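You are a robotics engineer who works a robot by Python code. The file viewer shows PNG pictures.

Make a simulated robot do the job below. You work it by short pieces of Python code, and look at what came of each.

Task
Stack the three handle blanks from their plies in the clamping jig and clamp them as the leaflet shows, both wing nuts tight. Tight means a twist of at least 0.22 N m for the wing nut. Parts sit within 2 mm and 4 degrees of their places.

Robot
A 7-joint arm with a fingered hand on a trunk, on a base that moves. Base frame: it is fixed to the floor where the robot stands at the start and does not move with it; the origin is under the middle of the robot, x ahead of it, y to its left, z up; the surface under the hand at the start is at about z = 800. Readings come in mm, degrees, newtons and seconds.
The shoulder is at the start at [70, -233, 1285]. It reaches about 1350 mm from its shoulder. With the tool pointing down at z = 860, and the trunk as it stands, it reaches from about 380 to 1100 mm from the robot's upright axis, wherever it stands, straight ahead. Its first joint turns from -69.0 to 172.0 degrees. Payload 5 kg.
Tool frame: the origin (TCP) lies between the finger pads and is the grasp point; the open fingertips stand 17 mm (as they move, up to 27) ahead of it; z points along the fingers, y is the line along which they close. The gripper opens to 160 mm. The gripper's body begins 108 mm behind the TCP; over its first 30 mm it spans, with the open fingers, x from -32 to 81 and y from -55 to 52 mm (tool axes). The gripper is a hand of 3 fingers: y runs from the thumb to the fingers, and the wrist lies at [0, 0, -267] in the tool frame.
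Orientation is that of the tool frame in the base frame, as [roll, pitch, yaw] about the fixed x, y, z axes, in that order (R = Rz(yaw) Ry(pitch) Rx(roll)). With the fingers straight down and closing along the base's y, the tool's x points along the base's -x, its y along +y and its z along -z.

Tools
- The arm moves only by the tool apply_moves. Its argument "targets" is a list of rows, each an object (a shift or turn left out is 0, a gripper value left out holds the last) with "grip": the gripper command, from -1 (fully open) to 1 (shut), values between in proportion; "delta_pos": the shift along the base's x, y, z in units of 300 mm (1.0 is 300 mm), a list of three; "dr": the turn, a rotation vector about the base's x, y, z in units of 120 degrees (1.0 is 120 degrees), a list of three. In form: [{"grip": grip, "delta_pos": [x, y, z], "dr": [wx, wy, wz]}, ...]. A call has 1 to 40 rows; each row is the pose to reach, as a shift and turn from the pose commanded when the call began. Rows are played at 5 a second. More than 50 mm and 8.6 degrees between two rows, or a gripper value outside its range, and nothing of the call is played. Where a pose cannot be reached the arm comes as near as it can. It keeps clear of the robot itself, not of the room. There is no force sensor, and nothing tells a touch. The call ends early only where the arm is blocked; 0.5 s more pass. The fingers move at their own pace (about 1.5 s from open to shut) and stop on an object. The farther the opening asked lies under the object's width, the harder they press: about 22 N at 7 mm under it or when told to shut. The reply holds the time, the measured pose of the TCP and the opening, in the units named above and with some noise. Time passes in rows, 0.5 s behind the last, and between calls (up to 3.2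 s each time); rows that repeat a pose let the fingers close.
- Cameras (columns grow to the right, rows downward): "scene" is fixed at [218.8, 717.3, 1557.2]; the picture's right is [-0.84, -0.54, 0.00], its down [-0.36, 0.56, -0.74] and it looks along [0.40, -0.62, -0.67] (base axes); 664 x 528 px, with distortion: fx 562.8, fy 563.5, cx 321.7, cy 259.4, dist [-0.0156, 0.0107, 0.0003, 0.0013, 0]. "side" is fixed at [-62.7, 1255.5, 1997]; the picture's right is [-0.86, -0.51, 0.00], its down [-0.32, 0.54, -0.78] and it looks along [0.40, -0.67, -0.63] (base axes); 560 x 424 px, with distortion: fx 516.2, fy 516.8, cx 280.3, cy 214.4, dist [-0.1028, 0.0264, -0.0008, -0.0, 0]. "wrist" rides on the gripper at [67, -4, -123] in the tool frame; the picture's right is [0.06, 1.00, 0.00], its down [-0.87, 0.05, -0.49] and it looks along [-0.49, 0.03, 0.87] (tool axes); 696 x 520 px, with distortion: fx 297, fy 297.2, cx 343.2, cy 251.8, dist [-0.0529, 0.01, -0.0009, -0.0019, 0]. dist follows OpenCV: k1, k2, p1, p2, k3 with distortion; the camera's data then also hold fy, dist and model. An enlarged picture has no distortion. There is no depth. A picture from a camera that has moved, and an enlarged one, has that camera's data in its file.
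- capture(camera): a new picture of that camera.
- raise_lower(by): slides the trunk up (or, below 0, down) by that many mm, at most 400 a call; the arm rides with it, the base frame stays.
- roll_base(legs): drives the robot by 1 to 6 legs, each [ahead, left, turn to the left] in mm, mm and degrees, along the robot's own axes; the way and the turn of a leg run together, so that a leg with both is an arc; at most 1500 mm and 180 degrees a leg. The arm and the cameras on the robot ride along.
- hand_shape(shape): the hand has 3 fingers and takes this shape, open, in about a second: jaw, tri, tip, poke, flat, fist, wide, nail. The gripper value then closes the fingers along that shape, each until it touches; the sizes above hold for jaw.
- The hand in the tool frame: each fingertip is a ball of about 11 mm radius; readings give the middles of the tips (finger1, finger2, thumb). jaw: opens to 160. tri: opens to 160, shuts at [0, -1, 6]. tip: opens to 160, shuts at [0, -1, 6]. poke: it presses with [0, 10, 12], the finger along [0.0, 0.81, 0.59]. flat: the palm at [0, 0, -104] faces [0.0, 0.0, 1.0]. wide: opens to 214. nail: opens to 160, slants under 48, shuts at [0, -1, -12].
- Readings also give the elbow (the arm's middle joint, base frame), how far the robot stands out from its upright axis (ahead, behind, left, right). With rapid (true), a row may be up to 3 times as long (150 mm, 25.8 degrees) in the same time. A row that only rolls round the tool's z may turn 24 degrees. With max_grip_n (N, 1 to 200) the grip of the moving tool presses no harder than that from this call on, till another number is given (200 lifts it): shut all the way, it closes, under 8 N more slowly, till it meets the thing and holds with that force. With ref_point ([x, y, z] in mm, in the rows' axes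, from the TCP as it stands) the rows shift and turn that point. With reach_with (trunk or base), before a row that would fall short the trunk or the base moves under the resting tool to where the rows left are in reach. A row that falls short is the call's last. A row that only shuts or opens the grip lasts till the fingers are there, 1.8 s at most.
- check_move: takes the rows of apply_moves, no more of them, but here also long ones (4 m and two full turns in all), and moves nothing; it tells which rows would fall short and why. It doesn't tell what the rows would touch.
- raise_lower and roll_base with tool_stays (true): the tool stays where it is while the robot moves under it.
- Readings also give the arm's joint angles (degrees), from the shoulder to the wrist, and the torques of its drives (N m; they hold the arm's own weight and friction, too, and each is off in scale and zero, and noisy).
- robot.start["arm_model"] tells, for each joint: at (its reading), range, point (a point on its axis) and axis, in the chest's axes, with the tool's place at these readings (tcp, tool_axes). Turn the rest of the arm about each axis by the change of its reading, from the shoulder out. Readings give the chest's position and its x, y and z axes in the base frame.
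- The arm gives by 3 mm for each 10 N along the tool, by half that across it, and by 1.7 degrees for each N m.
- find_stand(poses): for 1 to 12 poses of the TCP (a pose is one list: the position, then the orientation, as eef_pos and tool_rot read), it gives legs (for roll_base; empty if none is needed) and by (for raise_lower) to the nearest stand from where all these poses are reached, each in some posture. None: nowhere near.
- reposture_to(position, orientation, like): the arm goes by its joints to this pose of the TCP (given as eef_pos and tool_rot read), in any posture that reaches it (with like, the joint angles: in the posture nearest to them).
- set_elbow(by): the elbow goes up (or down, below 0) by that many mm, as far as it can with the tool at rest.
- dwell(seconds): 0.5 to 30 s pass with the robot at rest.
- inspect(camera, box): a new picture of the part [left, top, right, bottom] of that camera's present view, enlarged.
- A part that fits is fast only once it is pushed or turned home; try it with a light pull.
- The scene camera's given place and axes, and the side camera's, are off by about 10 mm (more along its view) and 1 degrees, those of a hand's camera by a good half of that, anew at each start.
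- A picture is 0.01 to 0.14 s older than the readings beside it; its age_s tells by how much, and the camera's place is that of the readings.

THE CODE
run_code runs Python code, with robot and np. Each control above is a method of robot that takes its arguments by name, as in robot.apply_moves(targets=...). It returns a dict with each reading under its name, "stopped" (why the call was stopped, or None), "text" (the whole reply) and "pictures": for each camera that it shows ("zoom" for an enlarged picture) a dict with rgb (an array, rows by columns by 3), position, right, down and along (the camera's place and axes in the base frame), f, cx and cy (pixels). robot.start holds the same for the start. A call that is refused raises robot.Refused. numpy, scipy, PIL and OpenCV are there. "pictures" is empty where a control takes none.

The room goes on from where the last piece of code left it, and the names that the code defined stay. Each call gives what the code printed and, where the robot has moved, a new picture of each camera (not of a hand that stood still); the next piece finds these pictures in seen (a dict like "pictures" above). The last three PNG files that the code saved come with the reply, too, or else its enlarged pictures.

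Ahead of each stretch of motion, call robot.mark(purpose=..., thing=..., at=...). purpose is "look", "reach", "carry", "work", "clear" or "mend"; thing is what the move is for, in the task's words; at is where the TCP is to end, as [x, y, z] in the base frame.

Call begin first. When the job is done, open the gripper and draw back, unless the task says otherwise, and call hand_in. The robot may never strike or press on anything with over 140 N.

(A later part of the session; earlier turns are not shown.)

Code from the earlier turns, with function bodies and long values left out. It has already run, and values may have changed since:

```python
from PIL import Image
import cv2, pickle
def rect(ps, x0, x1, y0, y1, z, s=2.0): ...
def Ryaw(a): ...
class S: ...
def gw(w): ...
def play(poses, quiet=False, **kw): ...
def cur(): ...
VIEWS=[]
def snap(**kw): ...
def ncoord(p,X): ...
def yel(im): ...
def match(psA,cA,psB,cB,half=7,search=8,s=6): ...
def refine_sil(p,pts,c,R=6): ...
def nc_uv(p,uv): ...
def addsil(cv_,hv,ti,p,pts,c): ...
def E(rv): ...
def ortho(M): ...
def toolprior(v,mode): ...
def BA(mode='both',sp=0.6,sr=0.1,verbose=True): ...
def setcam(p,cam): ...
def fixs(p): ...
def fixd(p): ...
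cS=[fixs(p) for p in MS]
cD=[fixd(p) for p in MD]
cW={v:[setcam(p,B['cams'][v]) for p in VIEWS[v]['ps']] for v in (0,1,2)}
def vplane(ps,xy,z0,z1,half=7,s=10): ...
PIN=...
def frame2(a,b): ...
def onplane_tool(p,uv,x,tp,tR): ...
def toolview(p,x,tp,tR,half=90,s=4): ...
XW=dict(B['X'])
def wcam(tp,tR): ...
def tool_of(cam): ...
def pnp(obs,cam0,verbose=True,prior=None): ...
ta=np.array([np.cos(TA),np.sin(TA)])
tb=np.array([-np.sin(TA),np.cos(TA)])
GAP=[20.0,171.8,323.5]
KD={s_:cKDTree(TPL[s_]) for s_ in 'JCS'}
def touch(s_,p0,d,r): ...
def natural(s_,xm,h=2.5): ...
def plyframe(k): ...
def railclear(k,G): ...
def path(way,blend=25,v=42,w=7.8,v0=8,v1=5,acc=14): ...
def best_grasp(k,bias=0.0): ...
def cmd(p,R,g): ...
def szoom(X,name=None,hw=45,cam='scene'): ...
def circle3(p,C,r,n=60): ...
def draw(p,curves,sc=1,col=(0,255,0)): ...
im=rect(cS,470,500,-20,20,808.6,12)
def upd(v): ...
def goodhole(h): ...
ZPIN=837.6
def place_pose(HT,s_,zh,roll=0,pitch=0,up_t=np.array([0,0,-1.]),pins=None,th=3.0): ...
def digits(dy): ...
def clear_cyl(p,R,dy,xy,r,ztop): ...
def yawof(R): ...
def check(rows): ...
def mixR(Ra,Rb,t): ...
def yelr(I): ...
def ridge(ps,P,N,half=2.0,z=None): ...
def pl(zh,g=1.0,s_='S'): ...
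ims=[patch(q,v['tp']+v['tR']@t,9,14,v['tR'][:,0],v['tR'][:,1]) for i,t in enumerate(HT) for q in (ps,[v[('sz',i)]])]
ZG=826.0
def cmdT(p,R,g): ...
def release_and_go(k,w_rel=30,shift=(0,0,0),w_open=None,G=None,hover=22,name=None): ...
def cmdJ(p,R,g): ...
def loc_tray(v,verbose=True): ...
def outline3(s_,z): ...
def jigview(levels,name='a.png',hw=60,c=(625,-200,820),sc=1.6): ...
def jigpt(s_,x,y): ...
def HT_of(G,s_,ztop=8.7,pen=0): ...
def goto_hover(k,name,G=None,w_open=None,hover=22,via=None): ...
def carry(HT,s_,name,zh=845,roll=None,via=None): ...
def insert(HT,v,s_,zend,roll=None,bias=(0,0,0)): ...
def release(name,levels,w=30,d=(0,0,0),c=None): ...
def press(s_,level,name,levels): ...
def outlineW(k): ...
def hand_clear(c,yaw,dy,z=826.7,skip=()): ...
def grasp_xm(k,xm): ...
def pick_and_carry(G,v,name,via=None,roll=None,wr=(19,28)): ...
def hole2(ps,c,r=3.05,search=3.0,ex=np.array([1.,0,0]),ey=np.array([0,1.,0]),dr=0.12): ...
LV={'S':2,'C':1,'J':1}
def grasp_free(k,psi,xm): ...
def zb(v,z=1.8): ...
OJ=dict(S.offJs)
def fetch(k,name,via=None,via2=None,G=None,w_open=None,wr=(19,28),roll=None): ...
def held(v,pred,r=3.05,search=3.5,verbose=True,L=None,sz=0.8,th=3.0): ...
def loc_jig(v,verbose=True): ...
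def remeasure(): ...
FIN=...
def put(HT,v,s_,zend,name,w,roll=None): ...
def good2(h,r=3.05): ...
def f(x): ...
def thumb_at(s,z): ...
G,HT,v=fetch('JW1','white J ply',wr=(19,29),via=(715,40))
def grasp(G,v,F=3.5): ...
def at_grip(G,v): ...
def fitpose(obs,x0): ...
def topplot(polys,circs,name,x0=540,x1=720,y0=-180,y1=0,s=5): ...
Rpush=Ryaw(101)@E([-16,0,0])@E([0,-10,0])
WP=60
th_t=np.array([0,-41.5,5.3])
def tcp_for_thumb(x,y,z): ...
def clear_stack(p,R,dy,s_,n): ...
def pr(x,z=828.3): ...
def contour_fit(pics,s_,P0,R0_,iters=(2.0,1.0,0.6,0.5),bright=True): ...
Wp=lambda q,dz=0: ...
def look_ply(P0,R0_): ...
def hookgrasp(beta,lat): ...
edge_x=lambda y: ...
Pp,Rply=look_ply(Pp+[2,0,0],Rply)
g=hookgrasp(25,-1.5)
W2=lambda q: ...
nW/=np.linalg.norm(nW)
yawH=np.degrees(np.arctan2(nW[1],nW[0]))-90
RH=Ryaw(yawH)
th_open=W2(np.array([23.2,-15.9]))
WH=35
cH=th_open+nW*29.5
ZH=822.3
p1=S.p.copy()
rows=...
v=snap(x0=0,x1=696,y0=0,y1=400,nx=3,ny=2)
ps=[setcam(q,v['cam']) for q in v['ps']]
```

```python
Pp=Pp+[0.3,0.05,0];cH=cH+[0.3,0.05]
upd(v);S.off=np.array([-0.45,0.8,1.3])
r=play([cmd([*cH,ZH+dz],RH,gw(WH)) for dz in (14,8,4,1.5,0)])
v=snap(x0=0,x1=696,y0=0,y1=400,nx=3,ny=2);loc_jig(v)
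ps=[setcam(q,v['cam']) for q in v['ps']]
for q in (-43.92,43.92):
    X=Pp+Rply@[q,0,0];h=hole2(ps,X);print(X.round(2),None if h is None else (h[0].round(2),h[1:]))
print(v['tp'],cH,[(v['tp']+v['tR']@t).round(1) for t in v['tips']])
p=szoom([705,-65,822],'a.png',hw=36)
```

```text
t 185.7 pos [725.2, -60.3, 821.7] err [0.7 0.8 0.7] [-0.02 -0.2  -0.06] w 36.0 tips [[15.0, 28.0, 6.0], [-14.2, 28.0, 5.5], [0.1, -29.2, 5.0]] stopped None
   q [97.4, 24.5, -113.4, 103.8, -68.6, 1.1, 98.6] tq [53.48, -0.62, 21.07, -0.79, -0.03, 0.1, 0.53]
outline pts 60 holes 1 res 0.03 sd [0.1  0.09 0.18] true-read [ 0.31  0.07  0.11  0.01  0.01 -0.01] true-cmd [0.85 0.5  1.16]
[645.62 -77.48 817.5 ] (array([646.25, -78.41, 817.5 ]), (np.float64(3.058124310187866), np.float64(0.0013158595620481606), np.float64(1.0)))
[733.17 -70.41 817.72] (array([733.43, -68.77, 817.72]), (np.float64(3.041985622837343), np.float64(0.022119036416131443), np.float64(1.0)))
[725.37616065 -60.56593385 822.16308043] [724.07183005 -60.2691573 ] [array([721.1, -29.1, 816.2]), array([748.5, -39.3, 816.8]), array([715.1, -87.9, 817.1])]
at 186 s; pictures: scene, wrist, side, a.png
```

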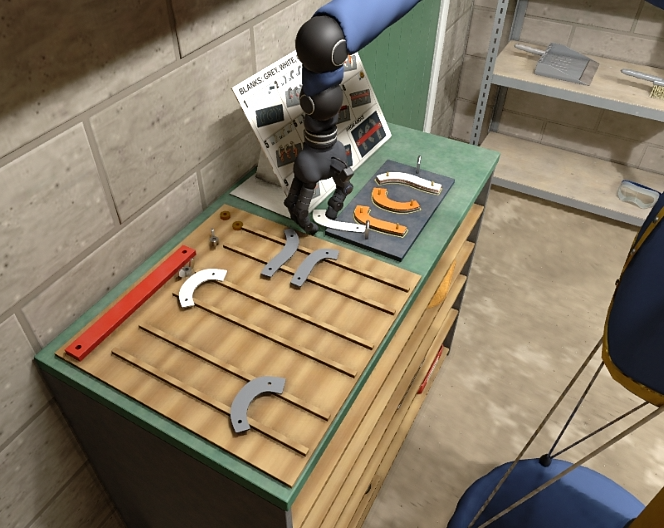

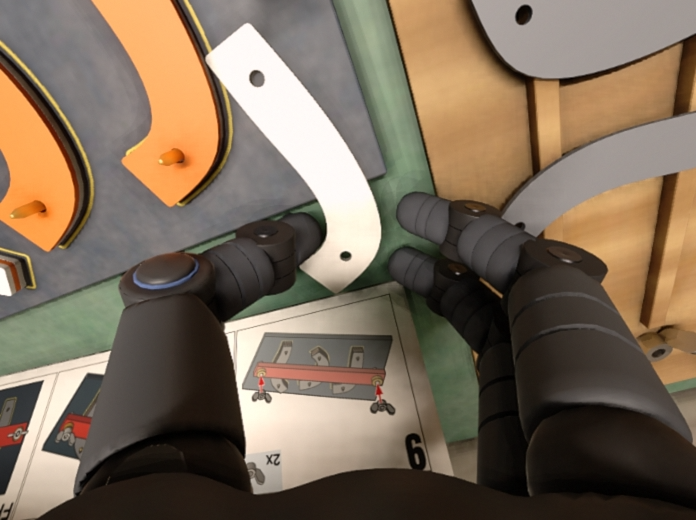

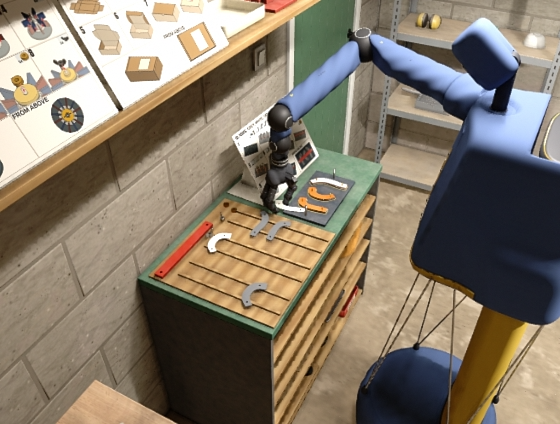

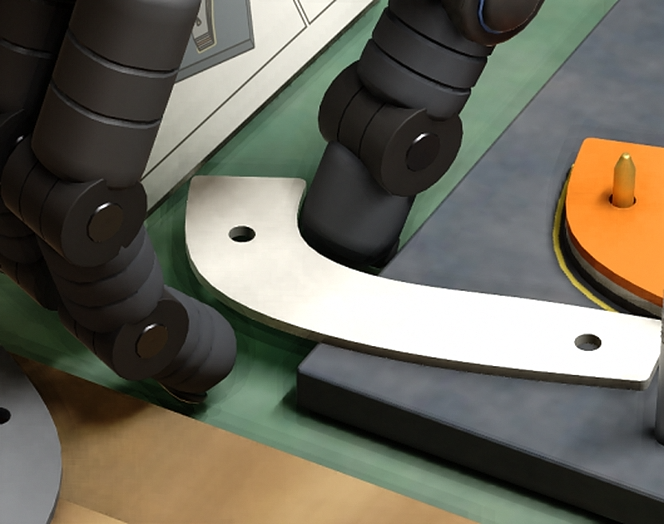

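```python
p1=S.p.copy();n3=np.r_[nW,0]
r=play([(p1-2.5*n3,S.R,1.0),(p1-4.5*n3,S.R,1.0),(p1-4.5*n3,S.R,1.0),(p1-4.5*n3,S.R,1.0)],max_grip_n=5)
v=snap(x0=0,x1=696,y0=0,y1=400,nx=3,ny=2);loc_jig(v)
HT=held(v,[v['tR'].T@(Pp+Rply@[q,0,0]+[0.4,0.5,0]-v['tp']) for q in (-43.92,43.92)],search=5,sz=2);Image.fromarray(v['holeim']).save('b.png')
p=szoom([705,-65,822],'a.png',hw=36)
```

```text
t 186.8 pos [723.1, -63.5, 822.2] err [0.1 1.8 1.2] [-0.02 -0.2  -0.06] w 21.7 tips [[14.5, 22.0, 6.4], [-14.6, 21.6, 6.5], [-0.2, -22.0, 6.0]] stopped None
   q [97.4, 24.9, -113.5, 104.2, -68.6, 1.0, 98.6] tq [53.99, -0.77, 20.77, -0.72, 0.03, 0.04, 0.56]
outline pts 62 holes 1 res 0.03 sd [0.1  0.09 0.19] true-read [ 0.94 -0.44 -0.18  0.03  0.03  0.  ] true-cmd [0.65 0.85 1.2 ]
  hole 0 [(True, 3.08, 0.02, 1.0), (True, 3.06, 0.05, 1.0)]
  hole 1 [(True, 3.01, 0.02, 1.0), (True, 3.06, 0.05, 1.0)]
  tool [ 67.63 -39.77   2.85] world [646.37 -78.12 818.87]
  tool [-10.63   0.06   5.29] world [733.62 -68.07 816.96]
  cost 1.0 spacing 87.85
at 187 s; pictures: scene, wrist, side, b.png, a.png
```

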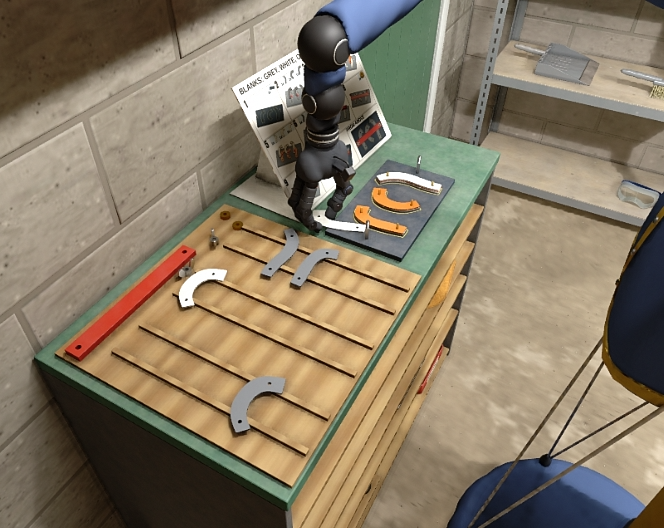

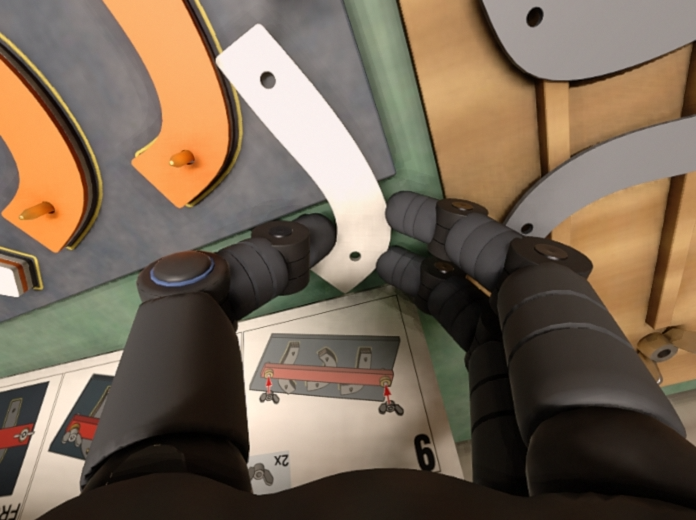

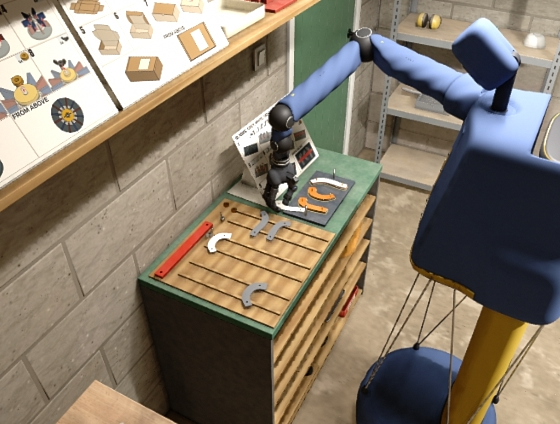

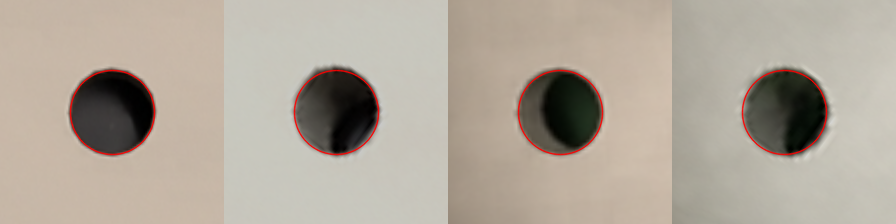

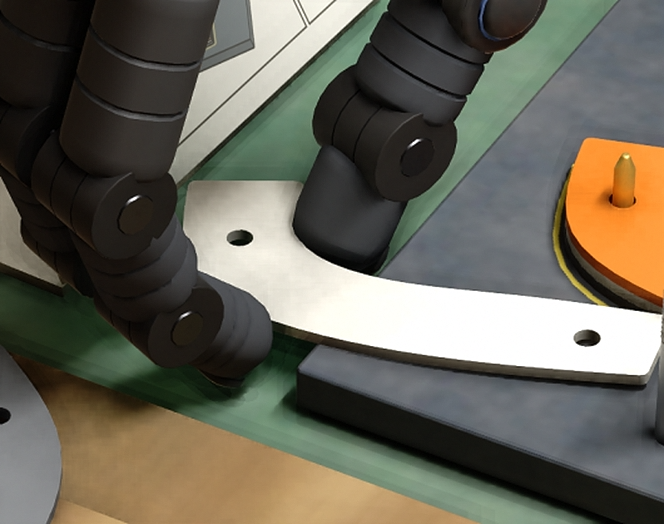

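```python
upd(v);S.off=np.array([0.5,1.2,1.0])
pS,RS=place_pose(HT,'J',846,2);print(pS,yawof(RS))
robot.mark(purpose='carry',thing='white J ply',at=place_pose(HT,'J',829.5,2)[0].round(1).tolist())
p1=S.p.copy()
rows=path([(p1+[0.5,0,46],S.R,1.0),cmd(pS+[0,0,18],RS,1.0),cmd(pS,RS,1.0)],blend=14,v=28,v0=3,v1=3,acc=9)
r=play(rows)
v=snap(x0=60,x1=640,y0=0,y1=400,nx=3,ny=2);loc_jig(v);HT=held(v,HT,sz=2);Image.fromarray(v['holeim']).save('b.png');print(PIN['Ja'],PIN['Jb'])
p=szoom([625,-115,835],'a.png',hw=45)
```

```text
[ 652.71132312 -115.84241632  852.68314337] 329.2396987582507
t 188.9 pos [651.7, -116.7, 852.8] err [-0.5  0.3  1.1] [ 0.01 -0.04  0.19] w 21.0 tips [[15.2, 22.1, 6.8], [-14.6, 21.6, 6.5], [-0.2, -22.0, 6.0]] stopped None
   q [99.2, 34.1, -111.7, 117.9, -70.0, -2.4, 112.6] tq [49.98, -0.5, 22.03, 0.68, 0.24, 0.01, 0.43]
outline pts 78 holes 2 res 0.02 sd [0.09 0.06 0.09] true-read [ 0.36  0.38  0.37  0.02 -0.    0.03] true-cmd [-0.01  0.51  1.12]
  hole 0 [(True, 3.0, 0.02, 0.98), (True, 3.08, 0.03, 1.0)]
  hole 1 [(True, 3.05, 0.03, 1.0), (True, 3.09, 0.03, 1.0)]
  tool [ 67.62 -39.97   4.17] world [ 573.78 -116.57  846.52]
  tool [-10.51  -0.17   4.5 ] world [ 661.29 -121.85  848.37]
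  cost 5.4 spacing 87.69
[ 574.3752644  -115.25904779] [ 662.03912463 -120.99757054]
at 189 s; pictures: scene, wrist, side, b.png, a.png
```

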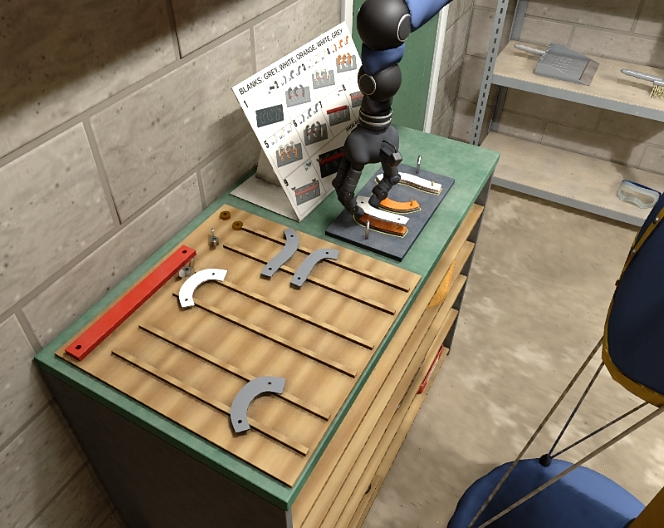

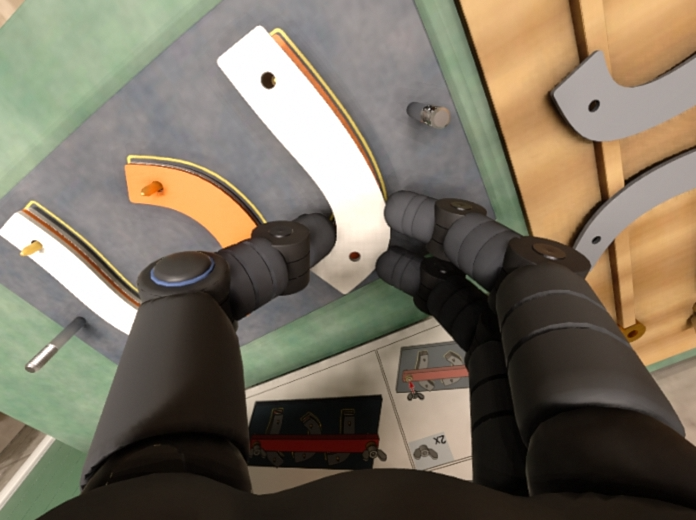

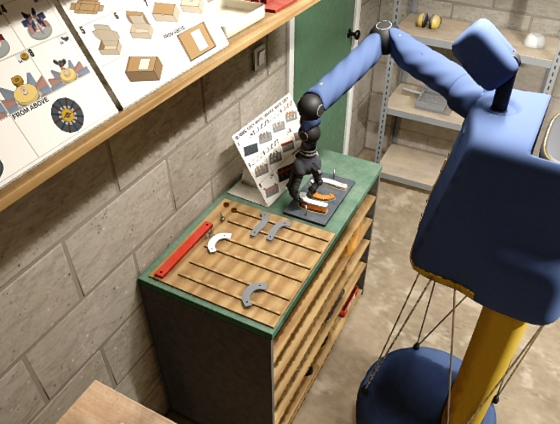

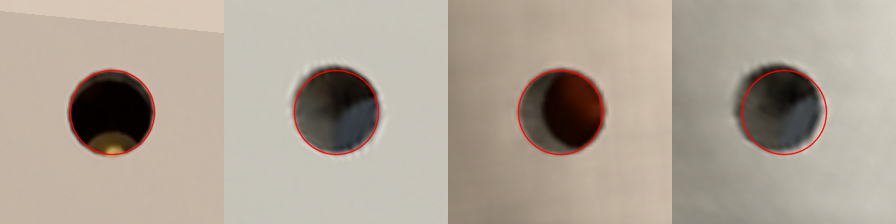

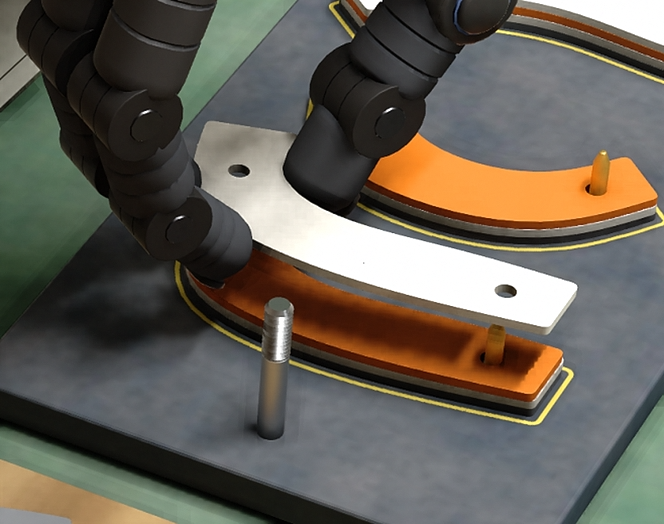

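```python
FIN_J=FIN['J'];FIN['J']=[np.array([0.4,0.9,1.2])]
print([clear_stack(*place_pose(HT,'J',829.8,2),dy,s_,3) for dy in (44,54) for s_ in 'JC'])
v=put(HT,v,'J',829.8,'white J ply',33,roll=2);FIN['J']=FIN_J
```

```text
[(-0.9, 'f'), (21.3, 't'), (3.0, 'f'), (17.4, 't')]
t 190.6 pos [651.9, -114.9, 834.6] err [-0.9  1.5 -0. ] [ 0.01 -0.13 -0.02] w 21.0 tips [[15.2, 22.1, 6.8], [-14.6, 21.6, 6.5], [-0.2, -22.0, 6.0]] stopped None
   q [98.4, 33.4, -112.7, 116.5, -69.0, -2.0, 112.3] tq [50.33, -1.68, 20.78, -0.07, 0.17, 0.03, 0.3]
outline pts 77 holes 0 res 0.03 sd [0.2  0.07 0.19] true-read [0.27 0.22 0.28 0.   0.   0.02] true-cmd [0.12 1.06 1.24]
  hole-pin [0.02 0.65] top z 831.1
  hole-pin [-0.17  0.25] top z 831.3
  brass share 1.0 moved in hand 0.21
  brass share 1.0 moved in hand 0.14
t 191.8 pos [652.1, -114.8, 835.0] err [-0.7  1.6  0.4] [ 0.01 -0.13 -0.02] w 32.0 tips [[14.6, 27.2, 7.0], [-15.4, 26.4, 7.1], [-0.7, -28.1, 4.3]] stopped None
   q [98.5, 33.4, -112.7, 116.5, -69.0, -2.0, 112.3] tq [49.67, -0.73, 20.99, 0.94, -0.02, 0.21, 0.41]
at 192 s; pictures: scene, wrist, side, b.png, c.png, a.png
```

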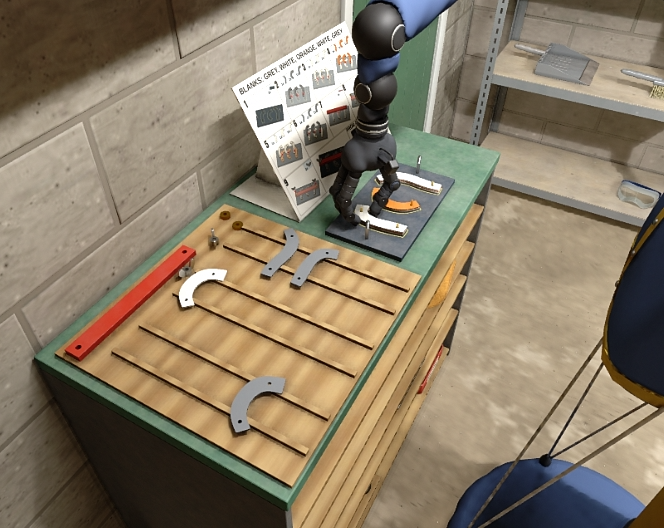

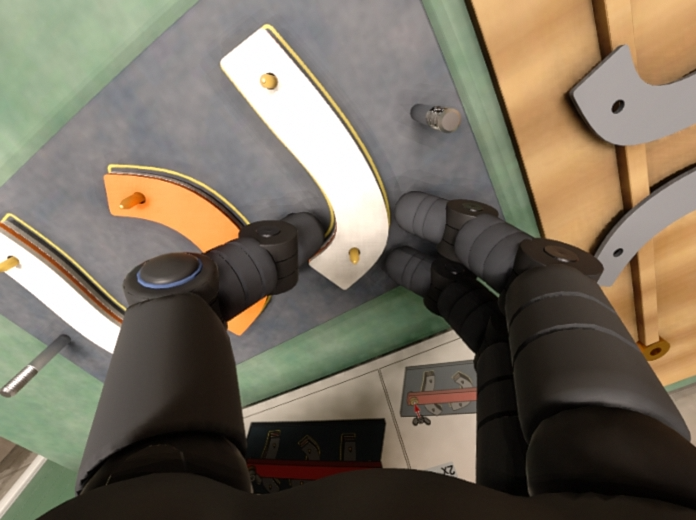

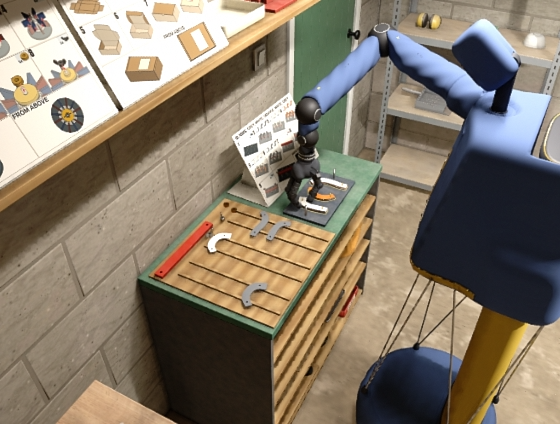

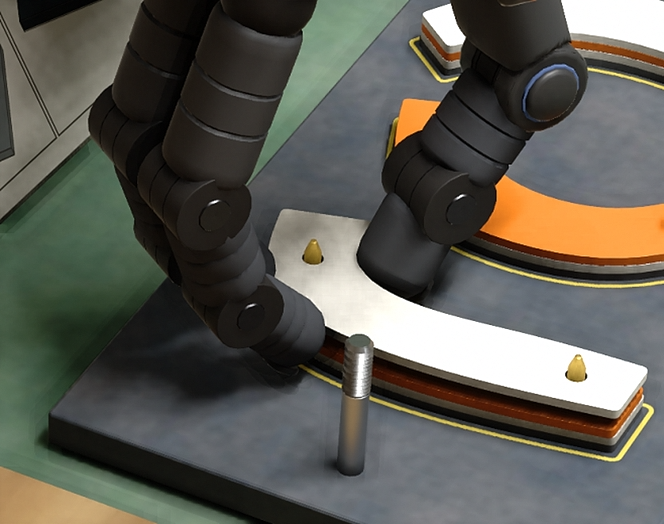

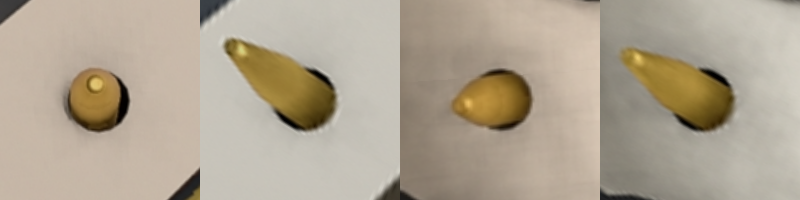

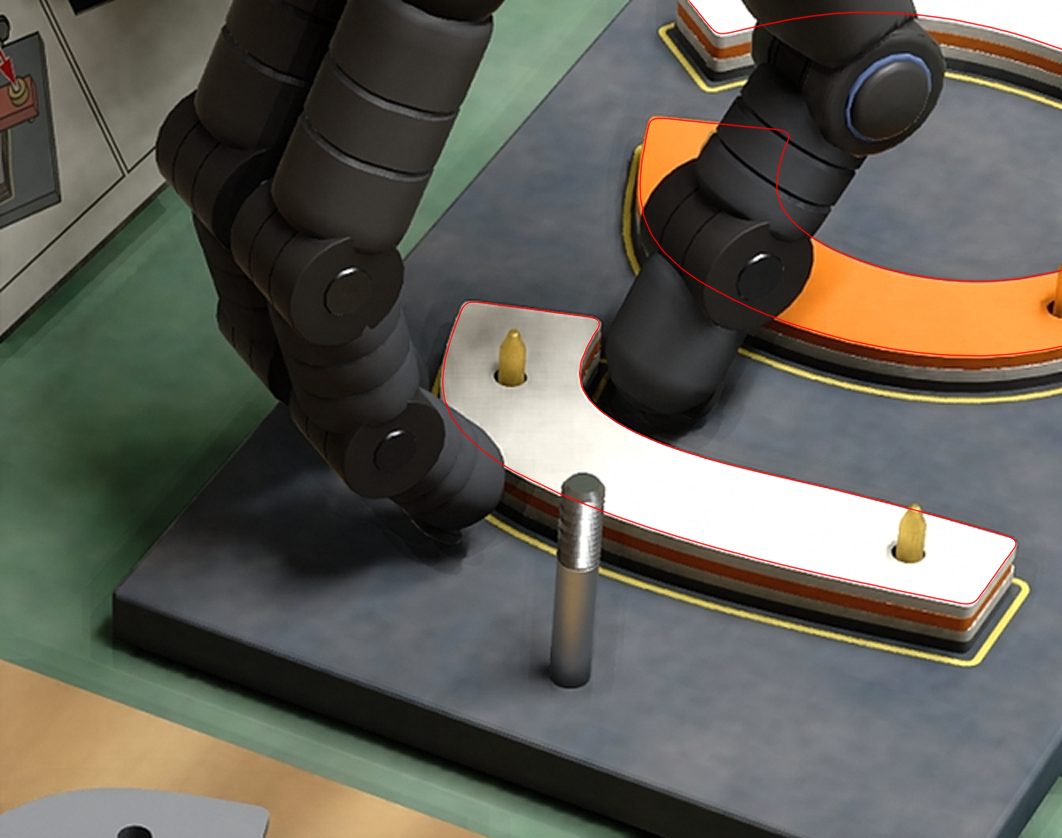

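```python
import inspect, dis
print(LV, S.p, S.g, yawof(S.R))
print({k:S.last[k] for k in S.last if k not in ('pictures','text')})
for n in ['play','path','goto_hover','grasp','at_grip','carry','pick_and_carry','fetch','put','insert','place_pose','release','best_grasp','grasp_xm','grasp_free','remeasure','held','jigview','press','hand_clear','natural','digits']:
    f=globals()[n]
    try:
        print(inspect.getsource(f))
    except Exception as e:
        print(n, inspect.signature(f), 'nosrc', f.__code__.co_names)
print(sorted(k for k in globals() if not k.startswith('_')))
```

```text
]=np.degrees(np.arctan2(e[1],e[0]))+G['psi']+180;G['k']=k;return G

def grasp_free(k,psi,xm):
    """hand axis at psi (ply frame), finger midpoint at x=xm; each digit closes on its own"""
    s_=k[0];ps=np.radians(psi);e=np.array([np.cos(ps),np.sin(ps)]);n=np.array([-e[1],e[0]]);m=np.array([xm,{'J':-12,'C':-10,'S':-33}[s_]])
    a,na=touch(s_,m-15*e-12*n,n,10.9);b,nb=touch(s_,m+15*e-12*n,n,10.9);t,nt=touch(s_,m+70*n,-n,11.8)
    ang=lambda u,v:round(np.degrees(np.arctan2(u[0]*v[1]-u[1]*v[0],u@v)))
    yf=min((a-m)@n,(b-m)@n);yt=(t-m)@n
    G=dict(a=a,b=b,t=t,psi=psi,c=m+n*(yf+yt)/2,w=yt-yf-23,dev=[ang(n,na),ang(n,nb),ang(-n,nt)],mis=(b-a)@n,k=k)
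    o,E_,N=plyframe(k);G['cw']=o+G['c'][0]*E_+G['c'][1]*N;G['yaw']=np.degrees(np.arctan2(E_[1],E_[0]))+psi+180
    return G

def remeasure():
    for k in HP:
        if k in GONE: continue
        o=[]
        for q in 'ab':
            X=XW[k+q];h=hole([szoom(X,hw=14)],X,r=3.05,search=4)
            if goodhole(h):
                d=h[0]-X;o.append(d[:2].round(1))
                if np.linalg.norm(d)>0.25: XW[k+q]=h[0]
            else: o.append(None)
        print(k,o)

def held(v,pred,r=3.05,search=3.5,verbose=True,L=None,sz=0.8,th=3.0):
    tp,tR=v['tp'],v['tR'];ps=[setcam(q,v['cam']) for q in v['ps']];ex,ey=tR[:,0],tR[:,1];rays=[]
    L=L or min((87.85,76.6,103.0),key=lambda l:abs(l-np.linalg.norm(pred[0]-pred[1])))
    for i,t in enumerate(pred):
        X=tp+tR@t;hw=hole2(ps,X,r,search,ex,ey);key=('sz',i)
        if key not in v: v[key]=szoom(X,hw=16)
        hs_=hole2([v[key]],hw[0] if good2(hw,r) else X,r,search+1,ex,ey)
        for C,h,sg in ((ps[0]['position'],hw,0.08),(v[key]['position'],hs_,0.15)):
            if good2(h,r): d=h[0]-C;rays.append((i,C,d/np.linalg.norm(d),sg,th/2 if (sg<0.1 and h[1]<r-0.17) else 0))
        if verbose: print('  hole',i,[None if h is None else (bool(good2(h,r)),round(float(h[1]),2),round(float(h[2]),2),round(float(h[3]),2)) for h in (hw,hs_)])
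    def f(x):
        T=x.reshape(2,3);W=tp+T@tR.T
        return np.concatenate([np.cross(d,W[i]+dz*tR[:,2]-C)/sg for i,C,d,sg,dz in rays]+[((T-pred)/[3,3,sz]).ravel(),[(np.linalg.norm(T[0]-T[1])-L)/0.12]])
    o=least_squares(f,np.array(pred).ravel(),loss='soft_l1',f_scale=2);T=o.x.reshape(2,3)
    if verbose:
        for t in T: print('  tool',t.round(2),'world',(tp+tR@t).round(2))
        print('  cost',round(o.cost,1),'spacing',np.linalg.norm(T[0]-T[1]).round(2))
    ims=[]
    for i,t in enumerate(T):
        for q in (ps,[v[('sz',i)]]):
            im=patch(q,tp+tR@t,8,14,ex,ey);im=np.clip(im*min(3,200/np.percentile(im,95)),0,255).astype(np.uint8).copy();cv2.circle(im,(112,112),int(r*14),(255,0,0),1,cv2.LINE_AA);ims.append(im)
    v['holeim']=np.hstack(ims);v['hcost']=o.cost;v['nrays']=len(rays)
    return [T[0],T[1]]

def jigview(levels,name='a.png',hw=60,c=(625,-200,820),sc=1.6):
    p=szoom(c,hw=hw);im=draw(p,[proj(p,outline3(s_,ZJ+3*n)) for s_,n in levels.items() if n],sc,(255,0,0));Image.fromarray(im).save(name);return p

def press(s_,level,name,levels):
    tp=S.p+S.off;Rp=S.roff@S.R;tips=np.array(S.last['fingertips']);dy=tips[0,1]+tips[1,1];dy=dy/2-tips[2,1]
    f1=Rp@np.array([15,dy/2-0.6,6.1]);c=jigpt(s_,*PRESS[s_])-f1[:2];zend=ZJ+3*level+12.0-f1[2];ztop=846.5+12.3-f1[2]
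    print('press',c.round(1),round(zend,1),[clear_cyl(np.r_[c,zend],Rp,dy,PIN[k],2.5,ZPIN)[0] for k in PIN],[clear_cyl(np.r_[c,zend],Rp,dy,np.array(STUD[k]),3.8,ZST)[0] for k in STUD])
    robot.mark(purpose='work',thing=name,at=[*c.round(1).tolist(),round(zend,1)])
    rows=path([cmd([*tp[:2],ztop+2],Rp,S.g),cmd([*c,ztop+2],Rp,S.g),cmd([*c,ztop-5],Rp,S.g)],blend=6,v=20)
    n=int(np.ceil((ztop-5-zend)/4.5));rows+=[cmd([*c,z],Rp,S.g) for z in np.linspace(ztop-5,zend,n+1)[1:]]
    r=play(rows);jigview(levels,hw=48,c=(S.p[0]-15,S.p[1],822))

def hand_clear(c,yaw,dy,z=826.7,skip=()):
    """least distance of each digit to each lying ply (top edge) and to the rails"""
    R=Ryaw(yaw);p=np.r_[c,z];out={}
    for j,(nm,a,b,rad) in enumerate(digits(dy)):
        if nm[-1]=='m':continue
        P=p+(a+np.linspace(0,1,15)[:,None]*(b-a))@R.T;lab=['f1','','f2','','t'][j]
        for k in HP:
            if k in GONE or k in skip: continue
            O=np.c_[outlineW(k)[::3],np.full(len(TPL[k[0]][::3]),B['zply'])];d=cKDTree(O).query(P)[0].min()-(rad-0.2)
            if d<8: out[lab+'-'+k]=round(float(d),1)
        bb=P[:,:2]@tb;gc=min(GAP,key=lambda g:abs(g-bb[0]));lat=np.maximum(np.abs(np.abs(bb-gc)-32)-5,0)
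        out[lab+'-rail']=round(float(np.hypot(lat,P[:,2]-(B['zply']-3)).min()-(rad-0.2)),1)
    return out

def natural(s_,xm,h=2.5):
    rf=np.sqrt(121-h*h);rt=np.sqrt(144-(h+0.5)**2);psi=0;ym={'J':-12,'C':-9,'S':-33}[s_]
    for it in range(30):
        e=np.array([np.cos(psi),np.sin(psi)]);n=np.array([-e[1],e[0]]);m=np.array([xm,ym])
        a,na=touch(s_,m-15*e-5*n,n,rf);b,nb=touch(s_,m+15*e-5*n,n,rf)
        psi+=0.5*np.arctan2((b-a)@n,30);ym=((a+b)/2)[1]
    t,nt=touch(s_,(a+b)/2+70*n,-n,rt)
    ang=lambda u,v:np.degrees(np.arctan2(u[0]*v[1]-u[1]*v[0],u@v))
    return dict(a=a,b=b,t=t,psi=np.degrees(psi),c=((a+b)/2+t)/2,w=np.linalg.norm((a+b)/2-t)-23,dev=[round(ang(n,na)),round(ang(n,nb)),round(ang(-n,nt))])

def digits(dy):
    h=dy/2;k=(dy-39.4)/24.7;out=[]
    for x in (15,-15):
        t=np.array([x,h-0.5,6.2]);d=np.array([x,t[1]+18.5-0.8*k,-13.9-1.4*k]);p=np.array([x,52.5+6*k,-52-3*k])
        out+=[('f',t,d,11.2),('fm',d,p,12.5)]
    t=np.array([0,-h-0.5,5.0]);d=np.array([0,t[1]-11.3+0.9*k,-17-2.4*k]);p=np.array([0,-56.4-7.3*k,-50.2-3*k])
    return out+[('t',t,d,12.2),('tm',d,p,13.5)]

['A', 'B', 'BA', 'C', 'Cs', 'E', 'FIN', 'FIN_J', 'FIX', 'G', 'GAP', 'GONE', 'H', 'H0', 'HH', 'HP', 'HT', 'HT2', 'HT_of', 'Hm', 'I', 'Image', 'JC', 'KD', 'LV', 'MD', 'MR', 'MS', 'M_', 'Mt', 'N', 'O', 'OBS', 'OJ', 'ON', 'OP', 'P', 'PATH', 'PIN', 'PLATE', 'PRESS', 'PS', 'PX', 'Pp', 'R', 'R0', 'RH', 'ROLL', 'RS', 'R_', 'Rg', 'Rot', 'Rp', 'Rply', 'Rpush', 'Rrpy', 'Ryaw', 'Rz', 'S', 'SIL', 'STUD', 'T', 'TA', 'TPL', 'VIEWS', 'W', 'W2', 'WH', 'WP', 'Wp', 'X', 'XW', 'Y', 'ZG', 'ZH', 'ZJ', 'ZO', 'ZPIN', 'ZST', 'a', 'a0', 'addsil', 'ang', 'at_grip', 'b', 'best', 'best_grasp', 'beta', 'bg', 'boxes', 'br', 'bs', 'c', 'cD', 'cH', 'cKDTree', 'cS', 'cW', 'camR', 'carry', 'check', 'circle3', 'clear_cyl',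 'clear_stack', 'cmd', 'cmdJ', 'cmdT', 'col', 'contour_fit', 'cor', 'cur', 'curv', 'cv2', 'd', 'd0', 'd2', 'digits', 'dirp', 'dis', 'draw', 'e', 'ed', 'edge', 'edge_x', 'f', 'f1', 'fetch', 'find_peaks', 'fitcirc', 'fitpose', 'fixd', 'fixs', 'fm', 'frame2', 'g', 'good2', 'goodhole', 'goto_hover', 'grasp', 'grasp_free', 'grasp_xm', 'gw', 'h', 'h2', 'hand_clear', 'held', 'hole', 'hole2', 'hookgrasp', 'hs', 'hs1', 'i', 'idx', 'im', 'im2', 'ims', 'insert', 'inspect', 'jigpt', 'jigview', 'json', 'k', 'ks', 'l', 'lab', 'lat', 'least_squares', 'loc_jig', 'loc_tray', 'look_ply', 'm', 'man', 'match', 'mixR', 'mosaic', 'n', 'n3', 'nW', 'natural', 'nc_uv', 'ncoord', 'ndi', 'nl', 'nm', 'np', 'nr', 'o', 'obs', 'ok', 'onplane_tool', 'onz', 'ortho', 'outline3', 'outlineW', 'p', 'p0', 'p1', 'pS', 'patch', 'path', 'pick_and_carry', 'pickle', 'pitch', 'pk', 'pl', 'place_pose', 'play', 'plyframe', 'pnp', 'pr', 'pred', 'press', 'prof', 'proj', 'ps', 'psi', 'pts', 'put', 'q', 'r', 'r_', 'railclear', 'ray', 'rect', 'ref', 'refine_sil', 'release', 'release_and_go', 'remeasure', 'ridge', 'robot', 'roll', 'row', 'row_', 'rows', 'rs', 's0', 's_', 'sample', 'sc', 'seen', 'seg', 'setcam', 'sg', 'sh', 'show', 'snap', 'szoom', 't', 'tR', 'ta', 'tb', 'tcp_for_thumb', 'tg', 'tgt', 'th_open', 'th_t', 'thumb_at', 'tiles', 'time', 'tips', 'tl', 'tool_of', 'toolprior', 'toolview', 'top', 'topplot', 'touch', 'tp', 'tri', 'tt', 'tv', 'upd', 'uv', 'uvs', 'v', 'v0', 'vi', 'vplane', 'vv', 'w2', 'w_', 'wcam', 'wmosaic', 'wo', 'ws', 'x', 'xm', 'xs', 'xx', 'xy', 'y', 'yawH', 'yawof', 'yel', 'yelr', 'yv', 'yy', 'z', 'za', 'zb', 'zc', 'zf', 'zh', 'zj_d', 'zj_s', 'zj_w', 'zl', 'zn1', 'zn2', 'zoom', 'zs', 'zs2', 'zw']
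at 192 s; pictures: none, as the robot has not moved
```

```python
print(LV, S.p, S.g, yawof(S.R))
```

```text
{'S': 4, 'C': 3, 'J': 4} [ 652.78865259 -116.39084469  834.62589172] 0.5875 329.015248040906
at 192 s; pictures: none, as the robot has not moved
```

```python
remeasure()
p=szoom([830,220,820],'a.png',70)
print(p['rgb'].shape)
```

```text
CG2 [array([-0.1, -0.1]), array([-0.1, -0. ])]
CW2 [array([-0.1, -0.1]), array([-0.1, -0. ])]
SG1 [array([-0.1, -0. ]), array([-0.2,  0. ])]
JG2 [array([-0.2,  0. ]), array([-0.2,  0. ])]
(524, 664, 3)
at 192 s; pictures: a.png
```

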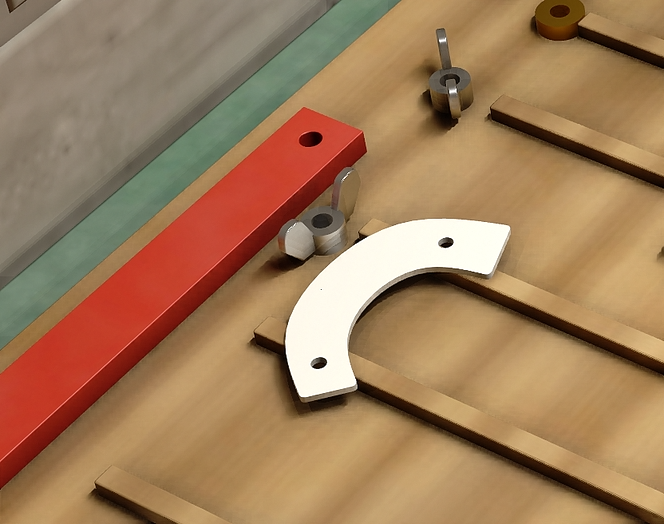

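```python
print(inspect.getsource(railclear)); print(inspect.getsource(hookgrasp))
for vv in cW: print(type(vv), len(vv) if hasattr(vv,'__len__') else '')
print([ (np.round(c[0]['position'],0)) for c in cW])
x0,x1,y0,y1=760,930,140,310
ims=[]
for z in (819.6,):
    im=rect([szoom([830,220,820],hw=70)],x0,x1,y0,y1,z,s=5)
    ims.append(im)
im=ims[0].copy()
tr=lambda P:np.c_[(y1-np.array(P)[:,1])*5,(x1-np.array(P)[:,0])*5].astype(np.int32)
cv2.polylines(im,[tr(outlineW('CW2'))],True,(255,0,0),1)
for x in range(x0,x1,10): cv2.putText(im,str(x),(2,int((x1-x)*5)),0,0.35,(0,0,255))
for y in range(y0,y1,10): cv2.putText(im,str(y),(int((y1-y)*5),12),0,0.35,(0,0,255))
Image.fromarray(im).save('a.png')
print(tb,ta,GAP,ZG)
print(plyframe('CW2'))
G=best_grasp('CW2');print({k:(np.round(v,1) if not isinstance(v,str) else v) for k,v in G.items()})
G=best_grasp('CG2');print({k:(np.round(v,1) if not isinstance(v,str) else v) for k,v in G.items()})
```

```text
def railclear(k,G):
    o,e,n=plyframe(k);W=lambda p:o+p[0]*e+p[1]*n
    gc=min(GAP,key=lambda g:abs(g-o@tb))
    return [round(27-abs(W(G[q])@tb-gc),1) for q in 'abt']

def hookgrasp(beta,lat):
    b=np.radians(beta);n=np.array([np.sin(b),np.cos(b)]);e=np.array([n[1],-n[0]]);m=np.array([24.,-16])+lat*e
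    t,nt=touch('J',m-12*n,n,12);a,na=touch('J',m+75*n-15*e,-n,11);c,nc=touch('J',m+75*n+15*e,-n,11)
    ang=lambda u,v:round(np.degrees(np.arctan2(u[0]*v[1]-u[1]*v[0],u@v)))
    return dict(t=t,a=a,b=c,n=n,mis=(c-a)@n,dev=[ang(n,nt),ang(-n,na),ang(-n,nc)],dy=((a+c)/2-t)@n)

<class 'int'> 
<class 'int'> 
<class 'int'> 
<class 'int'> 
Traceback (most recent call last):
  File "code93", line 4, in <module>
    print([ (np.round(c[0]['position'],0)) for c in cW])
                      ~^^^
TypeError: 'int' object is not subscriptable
at 192 s; pictures: none, as the robot has not moved
```

```python
print(type(cW), type(cW[0]), type(cS), type(cD))
x0,x1,y0,y1=760,930,140,310
im=rect([szoom([830,220,820],hw=70)],x0,x1,y0,y1,819.6,s=5)
tr=lambda P:np.c_[(y1-np.array(P)[:,1])*5,(x1-np.array(P)[:,0])*5].astype(np.int32)
cv2.polylines(im,[tr(outlineW('CW2'))],True,(255,0,0),1)
for x in range(x0,x1,10): cv2.putText(im,str(x),(2,int((x1-x)*5)),0,0.35,(0,0,255))
for y in range(y0,y1,10): cv2.putText(im,str(y),(int((y1-y)*5),12),0,0.35,(0,0,255))
Image.fromarray(im).save('a.png')
print(tb,ta,GAP,ZG)
print(plyframe('CW2'))
G=best_grasp('CW2');print({k:(np.round(v,1) if not isinstance(v,str) else v) for k,v in G.items()})
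G=best_grasp('CG2');print({k:(np.round(v,1) if not isinstance(v,str) else v) for k,v in G.items()})
```

```text
<class 'dict'> <class 'list'> <class 'list'> <class 'list'>
[-0.06453231  0.99791562] [0.99791562 0.06453231] [20.0, 171.8, 323.5] 826.0
(array([799.89215957, 225.64741913]), array([ 0.04426263, -0.99901993]), array([0.99901993, 0.04426263]))
{'a': array([-12.9,  -7.2]), 'b': array([ 16.8, -11. ]), 't': array([ 8.7, 43.2]), 'psi': np.float64(-7.3), 'c': array([ 5.3, 17. ]), 'w': np.float64(29.8), 'dev': array([ 36, -50,   3]), 'cw': array([817.1, 221.1]), 'yaw': np.float64(85.2), 'clear': array([12.1, 12.2, 19.2]), 'k': 'CW2'}
{'a': array([-11.1,  -6.4]), 'b': array([ 18. , -13.6]), 't': array([16.3, 42.5]), 'psi': np.float64(-13.7), 'c': array([ 9.9, 16.3]), 'w': np.float64(31.1), 'dev': array([ 34, -54,   5]), 'cw': array([582.1, 354.9]), 'yaw': np.float64(78.8), 'clear': array([12.5, 12.6, 13.1]), 'k': 'CG2'}
at 192 s; pictures: a.png
```

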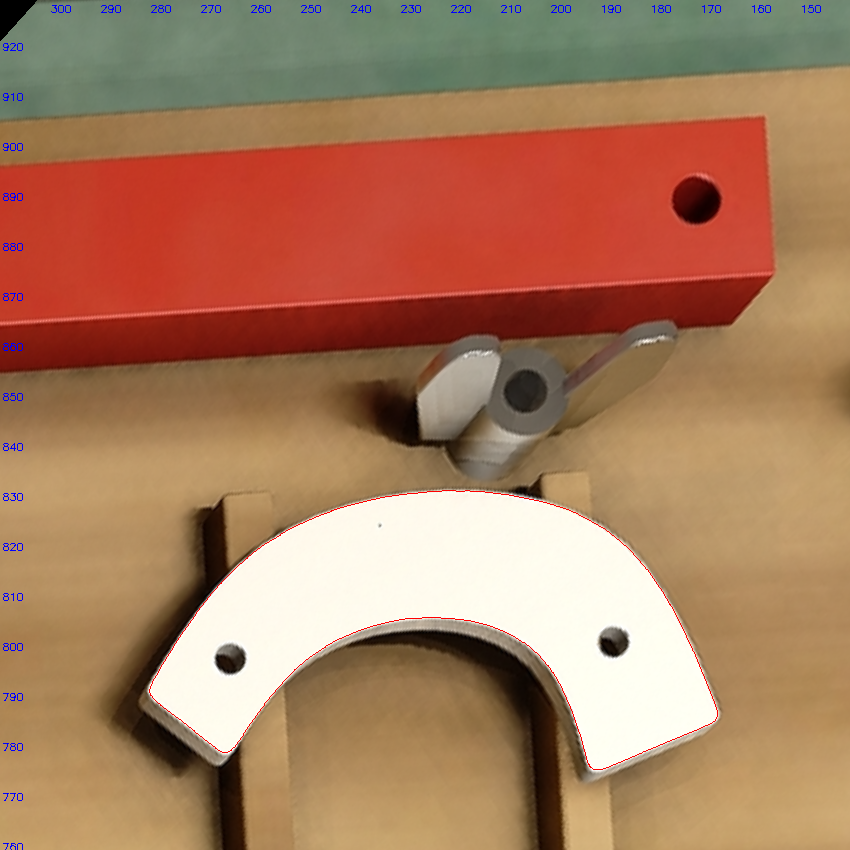

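```python
o,e,n=plyframe('CW2');Wf=lambda p:o+p[0]*e+p[1]*n
for xm in (2,0,-2,-3,-4,-5,-6,-7):
    G=grasp_xm('CW2',xm);print(xm,'psi',round(G['psi'],1),'w',round(G['w'],1),G['dev'],'rail',railclear('CW2',G),'a',Wf(G['a']).round(1),'b',Wf(G['b']).round(1),'t',Wf(G['t']).round(1),'cw',G['cw'].round(1),round(G['yaw'],1))
# nut 2 from several views
ims=[]
for nm,ps in (('S',[szoom([851,205,820],hw=22)]),('D',[szoom([851,205,820],hw=16,cam='side')])):
    Image.fromarray(ps[0]['rgb']).save(nm+'.png')
for k,ps in cW.items(): print(k,ps[0]['position'].round(0))
print(len(VIEWS),[(i,v['cp'].round(0).tolist()) for i,v in enumerate(VIEWS) if v['cp'][0]>740])
```

```text
2 psi -7.6 w 29.8 [36, -50, 2] rail [np.float64(12.2), np.float64(12.1), np.float64(18.9)] a [792.2 238.2] b [789.5 208.3] t [843.4 218.6] cw [817.1 220.9] 84.9
0 psi -0.8 w 28.7 [32, -45, 5] rail [np.float64(10.1), np.float64(13.9), np.float64(26.9)] a [790.9 240.3] b [791.8 210.3] t [843.1 226.8] cw [817.2 226. ] 91.7
-2 psi 4.8 w 28.2 [34, -38, 1] rail [np.float64(8.1), np.float64(16.0), np.float64(19.9)] a [789.5 242.2] b [793.3 212.4] t [842.2 233.8] cw [816.8 230.5] 97.3
-3 psi 7.3 w 28.1 [31, -33, 4] rail [np.float64(7.2), np.float64(17.0), np.float64(16.6)] a [788.7 243. ] b [793.9 213.5] t [841.6 237. ] cw [816.5 232.6] 99.8
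-4 psi 9.6 w 27.9 [28, -34, 2] rail [np.float64(6.2), np.float64(18.1), np.float64(13.6)] a [788.  243.9] b [794.3 214.6] t [840.9 240. ] cw [816.  234.6] 102.1
-5 psi 12.0 w 27.9 [35, -30, 1] rail [np.float64(5.3), np.float64(19.2), np.float64(10.5)] a [787.2 244.8] b [794.7 215.7] t [840.2 243. ] cw [815.6 236.7] 104.6
-6 psi 14.5 w 27.9 [33, -32, 2] rail [np.float64(4.5), np.float64(20.3), np.float64(7.3)] a [786.2 245.6] b [795.  216.9] t [839.2 246.2] cw [814.9 238.7] 107.1
-7 psi 17.0 w 27.8 [29, -32, 1] rail [np.float64(3.6), np.float64(21.5), np.float64(4.2)] a [785.3 246.4] b [795.3 218.1] t [838.1 249.2] cw [814.2 240.7] 109.5
0 [ 589. -237. 1171.]
1 [ 619. -141. 1126.]
2 [ 671.  -40. 1044.]
3 [ 672.  -30. 1020.]
65 [(17, [820.0, 73.0, 846.0]), (18, [821.0, 73.0, 824.0]), (51, [801.0, 375.0, 844.0]), (52, [800.0, 376.0, 824.0]), (53, [800.0, 376.0, 824.0])]
at 192 s; pictures: S.png, D.png
```

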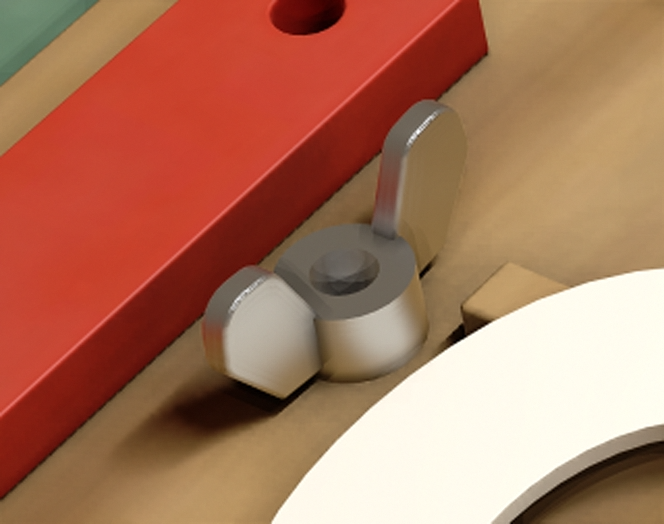

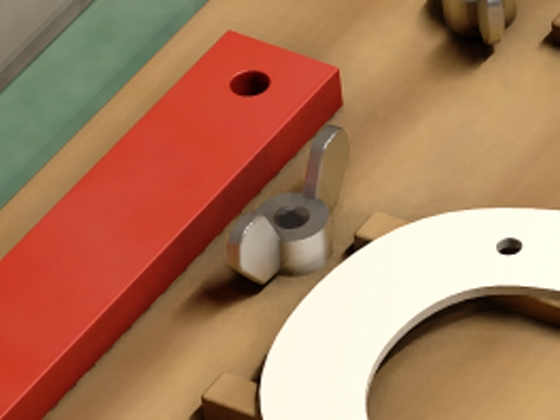

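```python
yaw=109.5;Rg=Ryaw(yaw);ay=Rg[:2,1]
T0=np.array([843.6,243.8]);w0=43;dy0=w0+22
c0=T0+ay*(dy0/2+0.5)
print('start',c0.round(1),hand_clear(c0,yaw,dy0), 'fing tb',((c0+ay*(dy0/2-0.5))@tb).round(1))
c1=c0+ay*7.0
print('end',c1.round(1),hand_clear(c1,yaw,50,skip=('CW2',)), 'fing tb',((c1+ay*24.5)@tb).round(1))
for z in (845,835,826.7):
    print(z,[clear_cyl(np.r_[c0,z],Rg,dy0,np.array(q),r,zt) for q,r,zt in (((850.5,226),2,833),((851,205),9,820.5))])
# jig clearance for the expected in-hand pose
for xm in (-7,-5,-3):
    Gx=grasp_xm('CW2',xm);Rx=Ryaw(Gx['yaw']);HTx=[Rx.T@(XW['CW2'+q]-np.r_[Gx['cw'],826.7]) for q in 'ab']
    for roll in (7,10):
        p_,R_=place_pose(HTx,'C',830.3,roll)
        print(xm,roll,p_.round(1),round(yawof(R_),1),[[clear_stack(p_,R_,dy,s_,LV[s_]) for s_ in 'JCS'] for dy in (50,64)],[min(clear_cyl(p_,R_,dy,PIN[k],2.5,ZPIN) for k in PIN) for dy in (50,64)])
print(OJ,FIN['C'],S.offT)
```

```text
start [812.5 232.8] {'f1-CW2': 0.5, 'f1-rail': 1.5, 'f2-rail': 2.8, 't-CW2': 3.3, 't-rail': -0.8} fing tb 171.2
end [805.9 230.4] {'f1-rail': 1.7, 'f2-rail': 2.6, 't-rail': 2.8} fing tb 171.3
845 [(6.3, 't'), (24.0, 't')]
835 [(4.9, 't'), (19.7, 't')]
826.7 [(4.9, 't'), (18.3, 't')]
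-7 7 [ 608.1 -187.3  840.7] 199.8 [[(28.7, 't'), (1.4, 'f'), (35.1, 'fm')], [(22.5, 't'), (6.2, 'f'), (29.9, 'fm')]] [(7.5, 'f'), (13.4, 'f')]
-7 10 [ 608.1 -187.8  841.4] 199.7 [[(29.8, 't'), (1.0, 'f'), (33.4, 'fm')], [(23.9, 't'), (5.8, 'f'), (28.0, 'fm')]] [(7.5, 'f'), (13.4, 'f')]
-5 7 [ 612.1 -185.9  840.8] 194.9 [[(28.0, 't'), (1.5, 'f'), (36.5, 'fm')], [(21.8, 't'), (6.0, 'f'), (31.1, 'fm')]] [(7.8, 'f'), (13.1, 'f')]
-5 10 [ 612.1 -186.5  841.6] 194.8 [[(29.2, 't'), (1.2, 'f'), (34.9, 'fm')], [(23.3, 't'), (5.7, 'f'), (29.2, 'fm')]] [(7.8, 'f'), (13.1, 'f')]
-3 7 [ 616.1 -185.   840.9] 190.2 [[(28.0, 't'), (1.6, 'f'), (37.8, 'fm')], [(21.8, 't'), (5.6, 'f'), (32.2, 'fm')]] [(8.7, 'f'), (13.1, 'f')]
-3 10 [ 616.2 -185.5  841.7] 190.1 [[(29.2, 't'), (1.3, 'f'), (36.2, 'fm')], [(23.3, 't'), (5.4, 'f'), (30.4, 'fm')]] [(8.7, 'f'), (13.1, 'f')]
{'J': (array([0.4, 1.3, 0.8]), array([[ 9.99975250e-01, -8.72657426e-04,  6.98125941e-03],
       [ 8.72657426e-04,  9.99999619e-01,  3.04616163e-06],
       [-6.98125941e-03,  3.04616163e-06,  9.99975631e-01]])), 'S': (array([-1.4,  2.2,  0.8]), array([[ 0.99998896,  0.00175103,  0.00436102],
       [-0.00173961,  0.99999505, -0.00262179],
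       [-0.00436559,  0.00261417,  0.99998705]])), 'C': (array([0. , 1.5, 0.9]), array([[ 9.99987054e-01,  2.61607839e-03,  4.36444606e-03],
       [-2.61988610e-03,  9.99996192e-01,  8.66949185e-04],
       [-4.36216143e-03, -8.78372313e-04,  9.99990100e-01]]))} [array([-0.49,  2.28,  1.54]), array([-0.22,  1.31,  1.09]), array([-0.13771897,  1.98832091,  1.28845836])] [1.57207851 1.29848688 1.6       ]
at 192 s; pictures: none, as the robot has not moved
```

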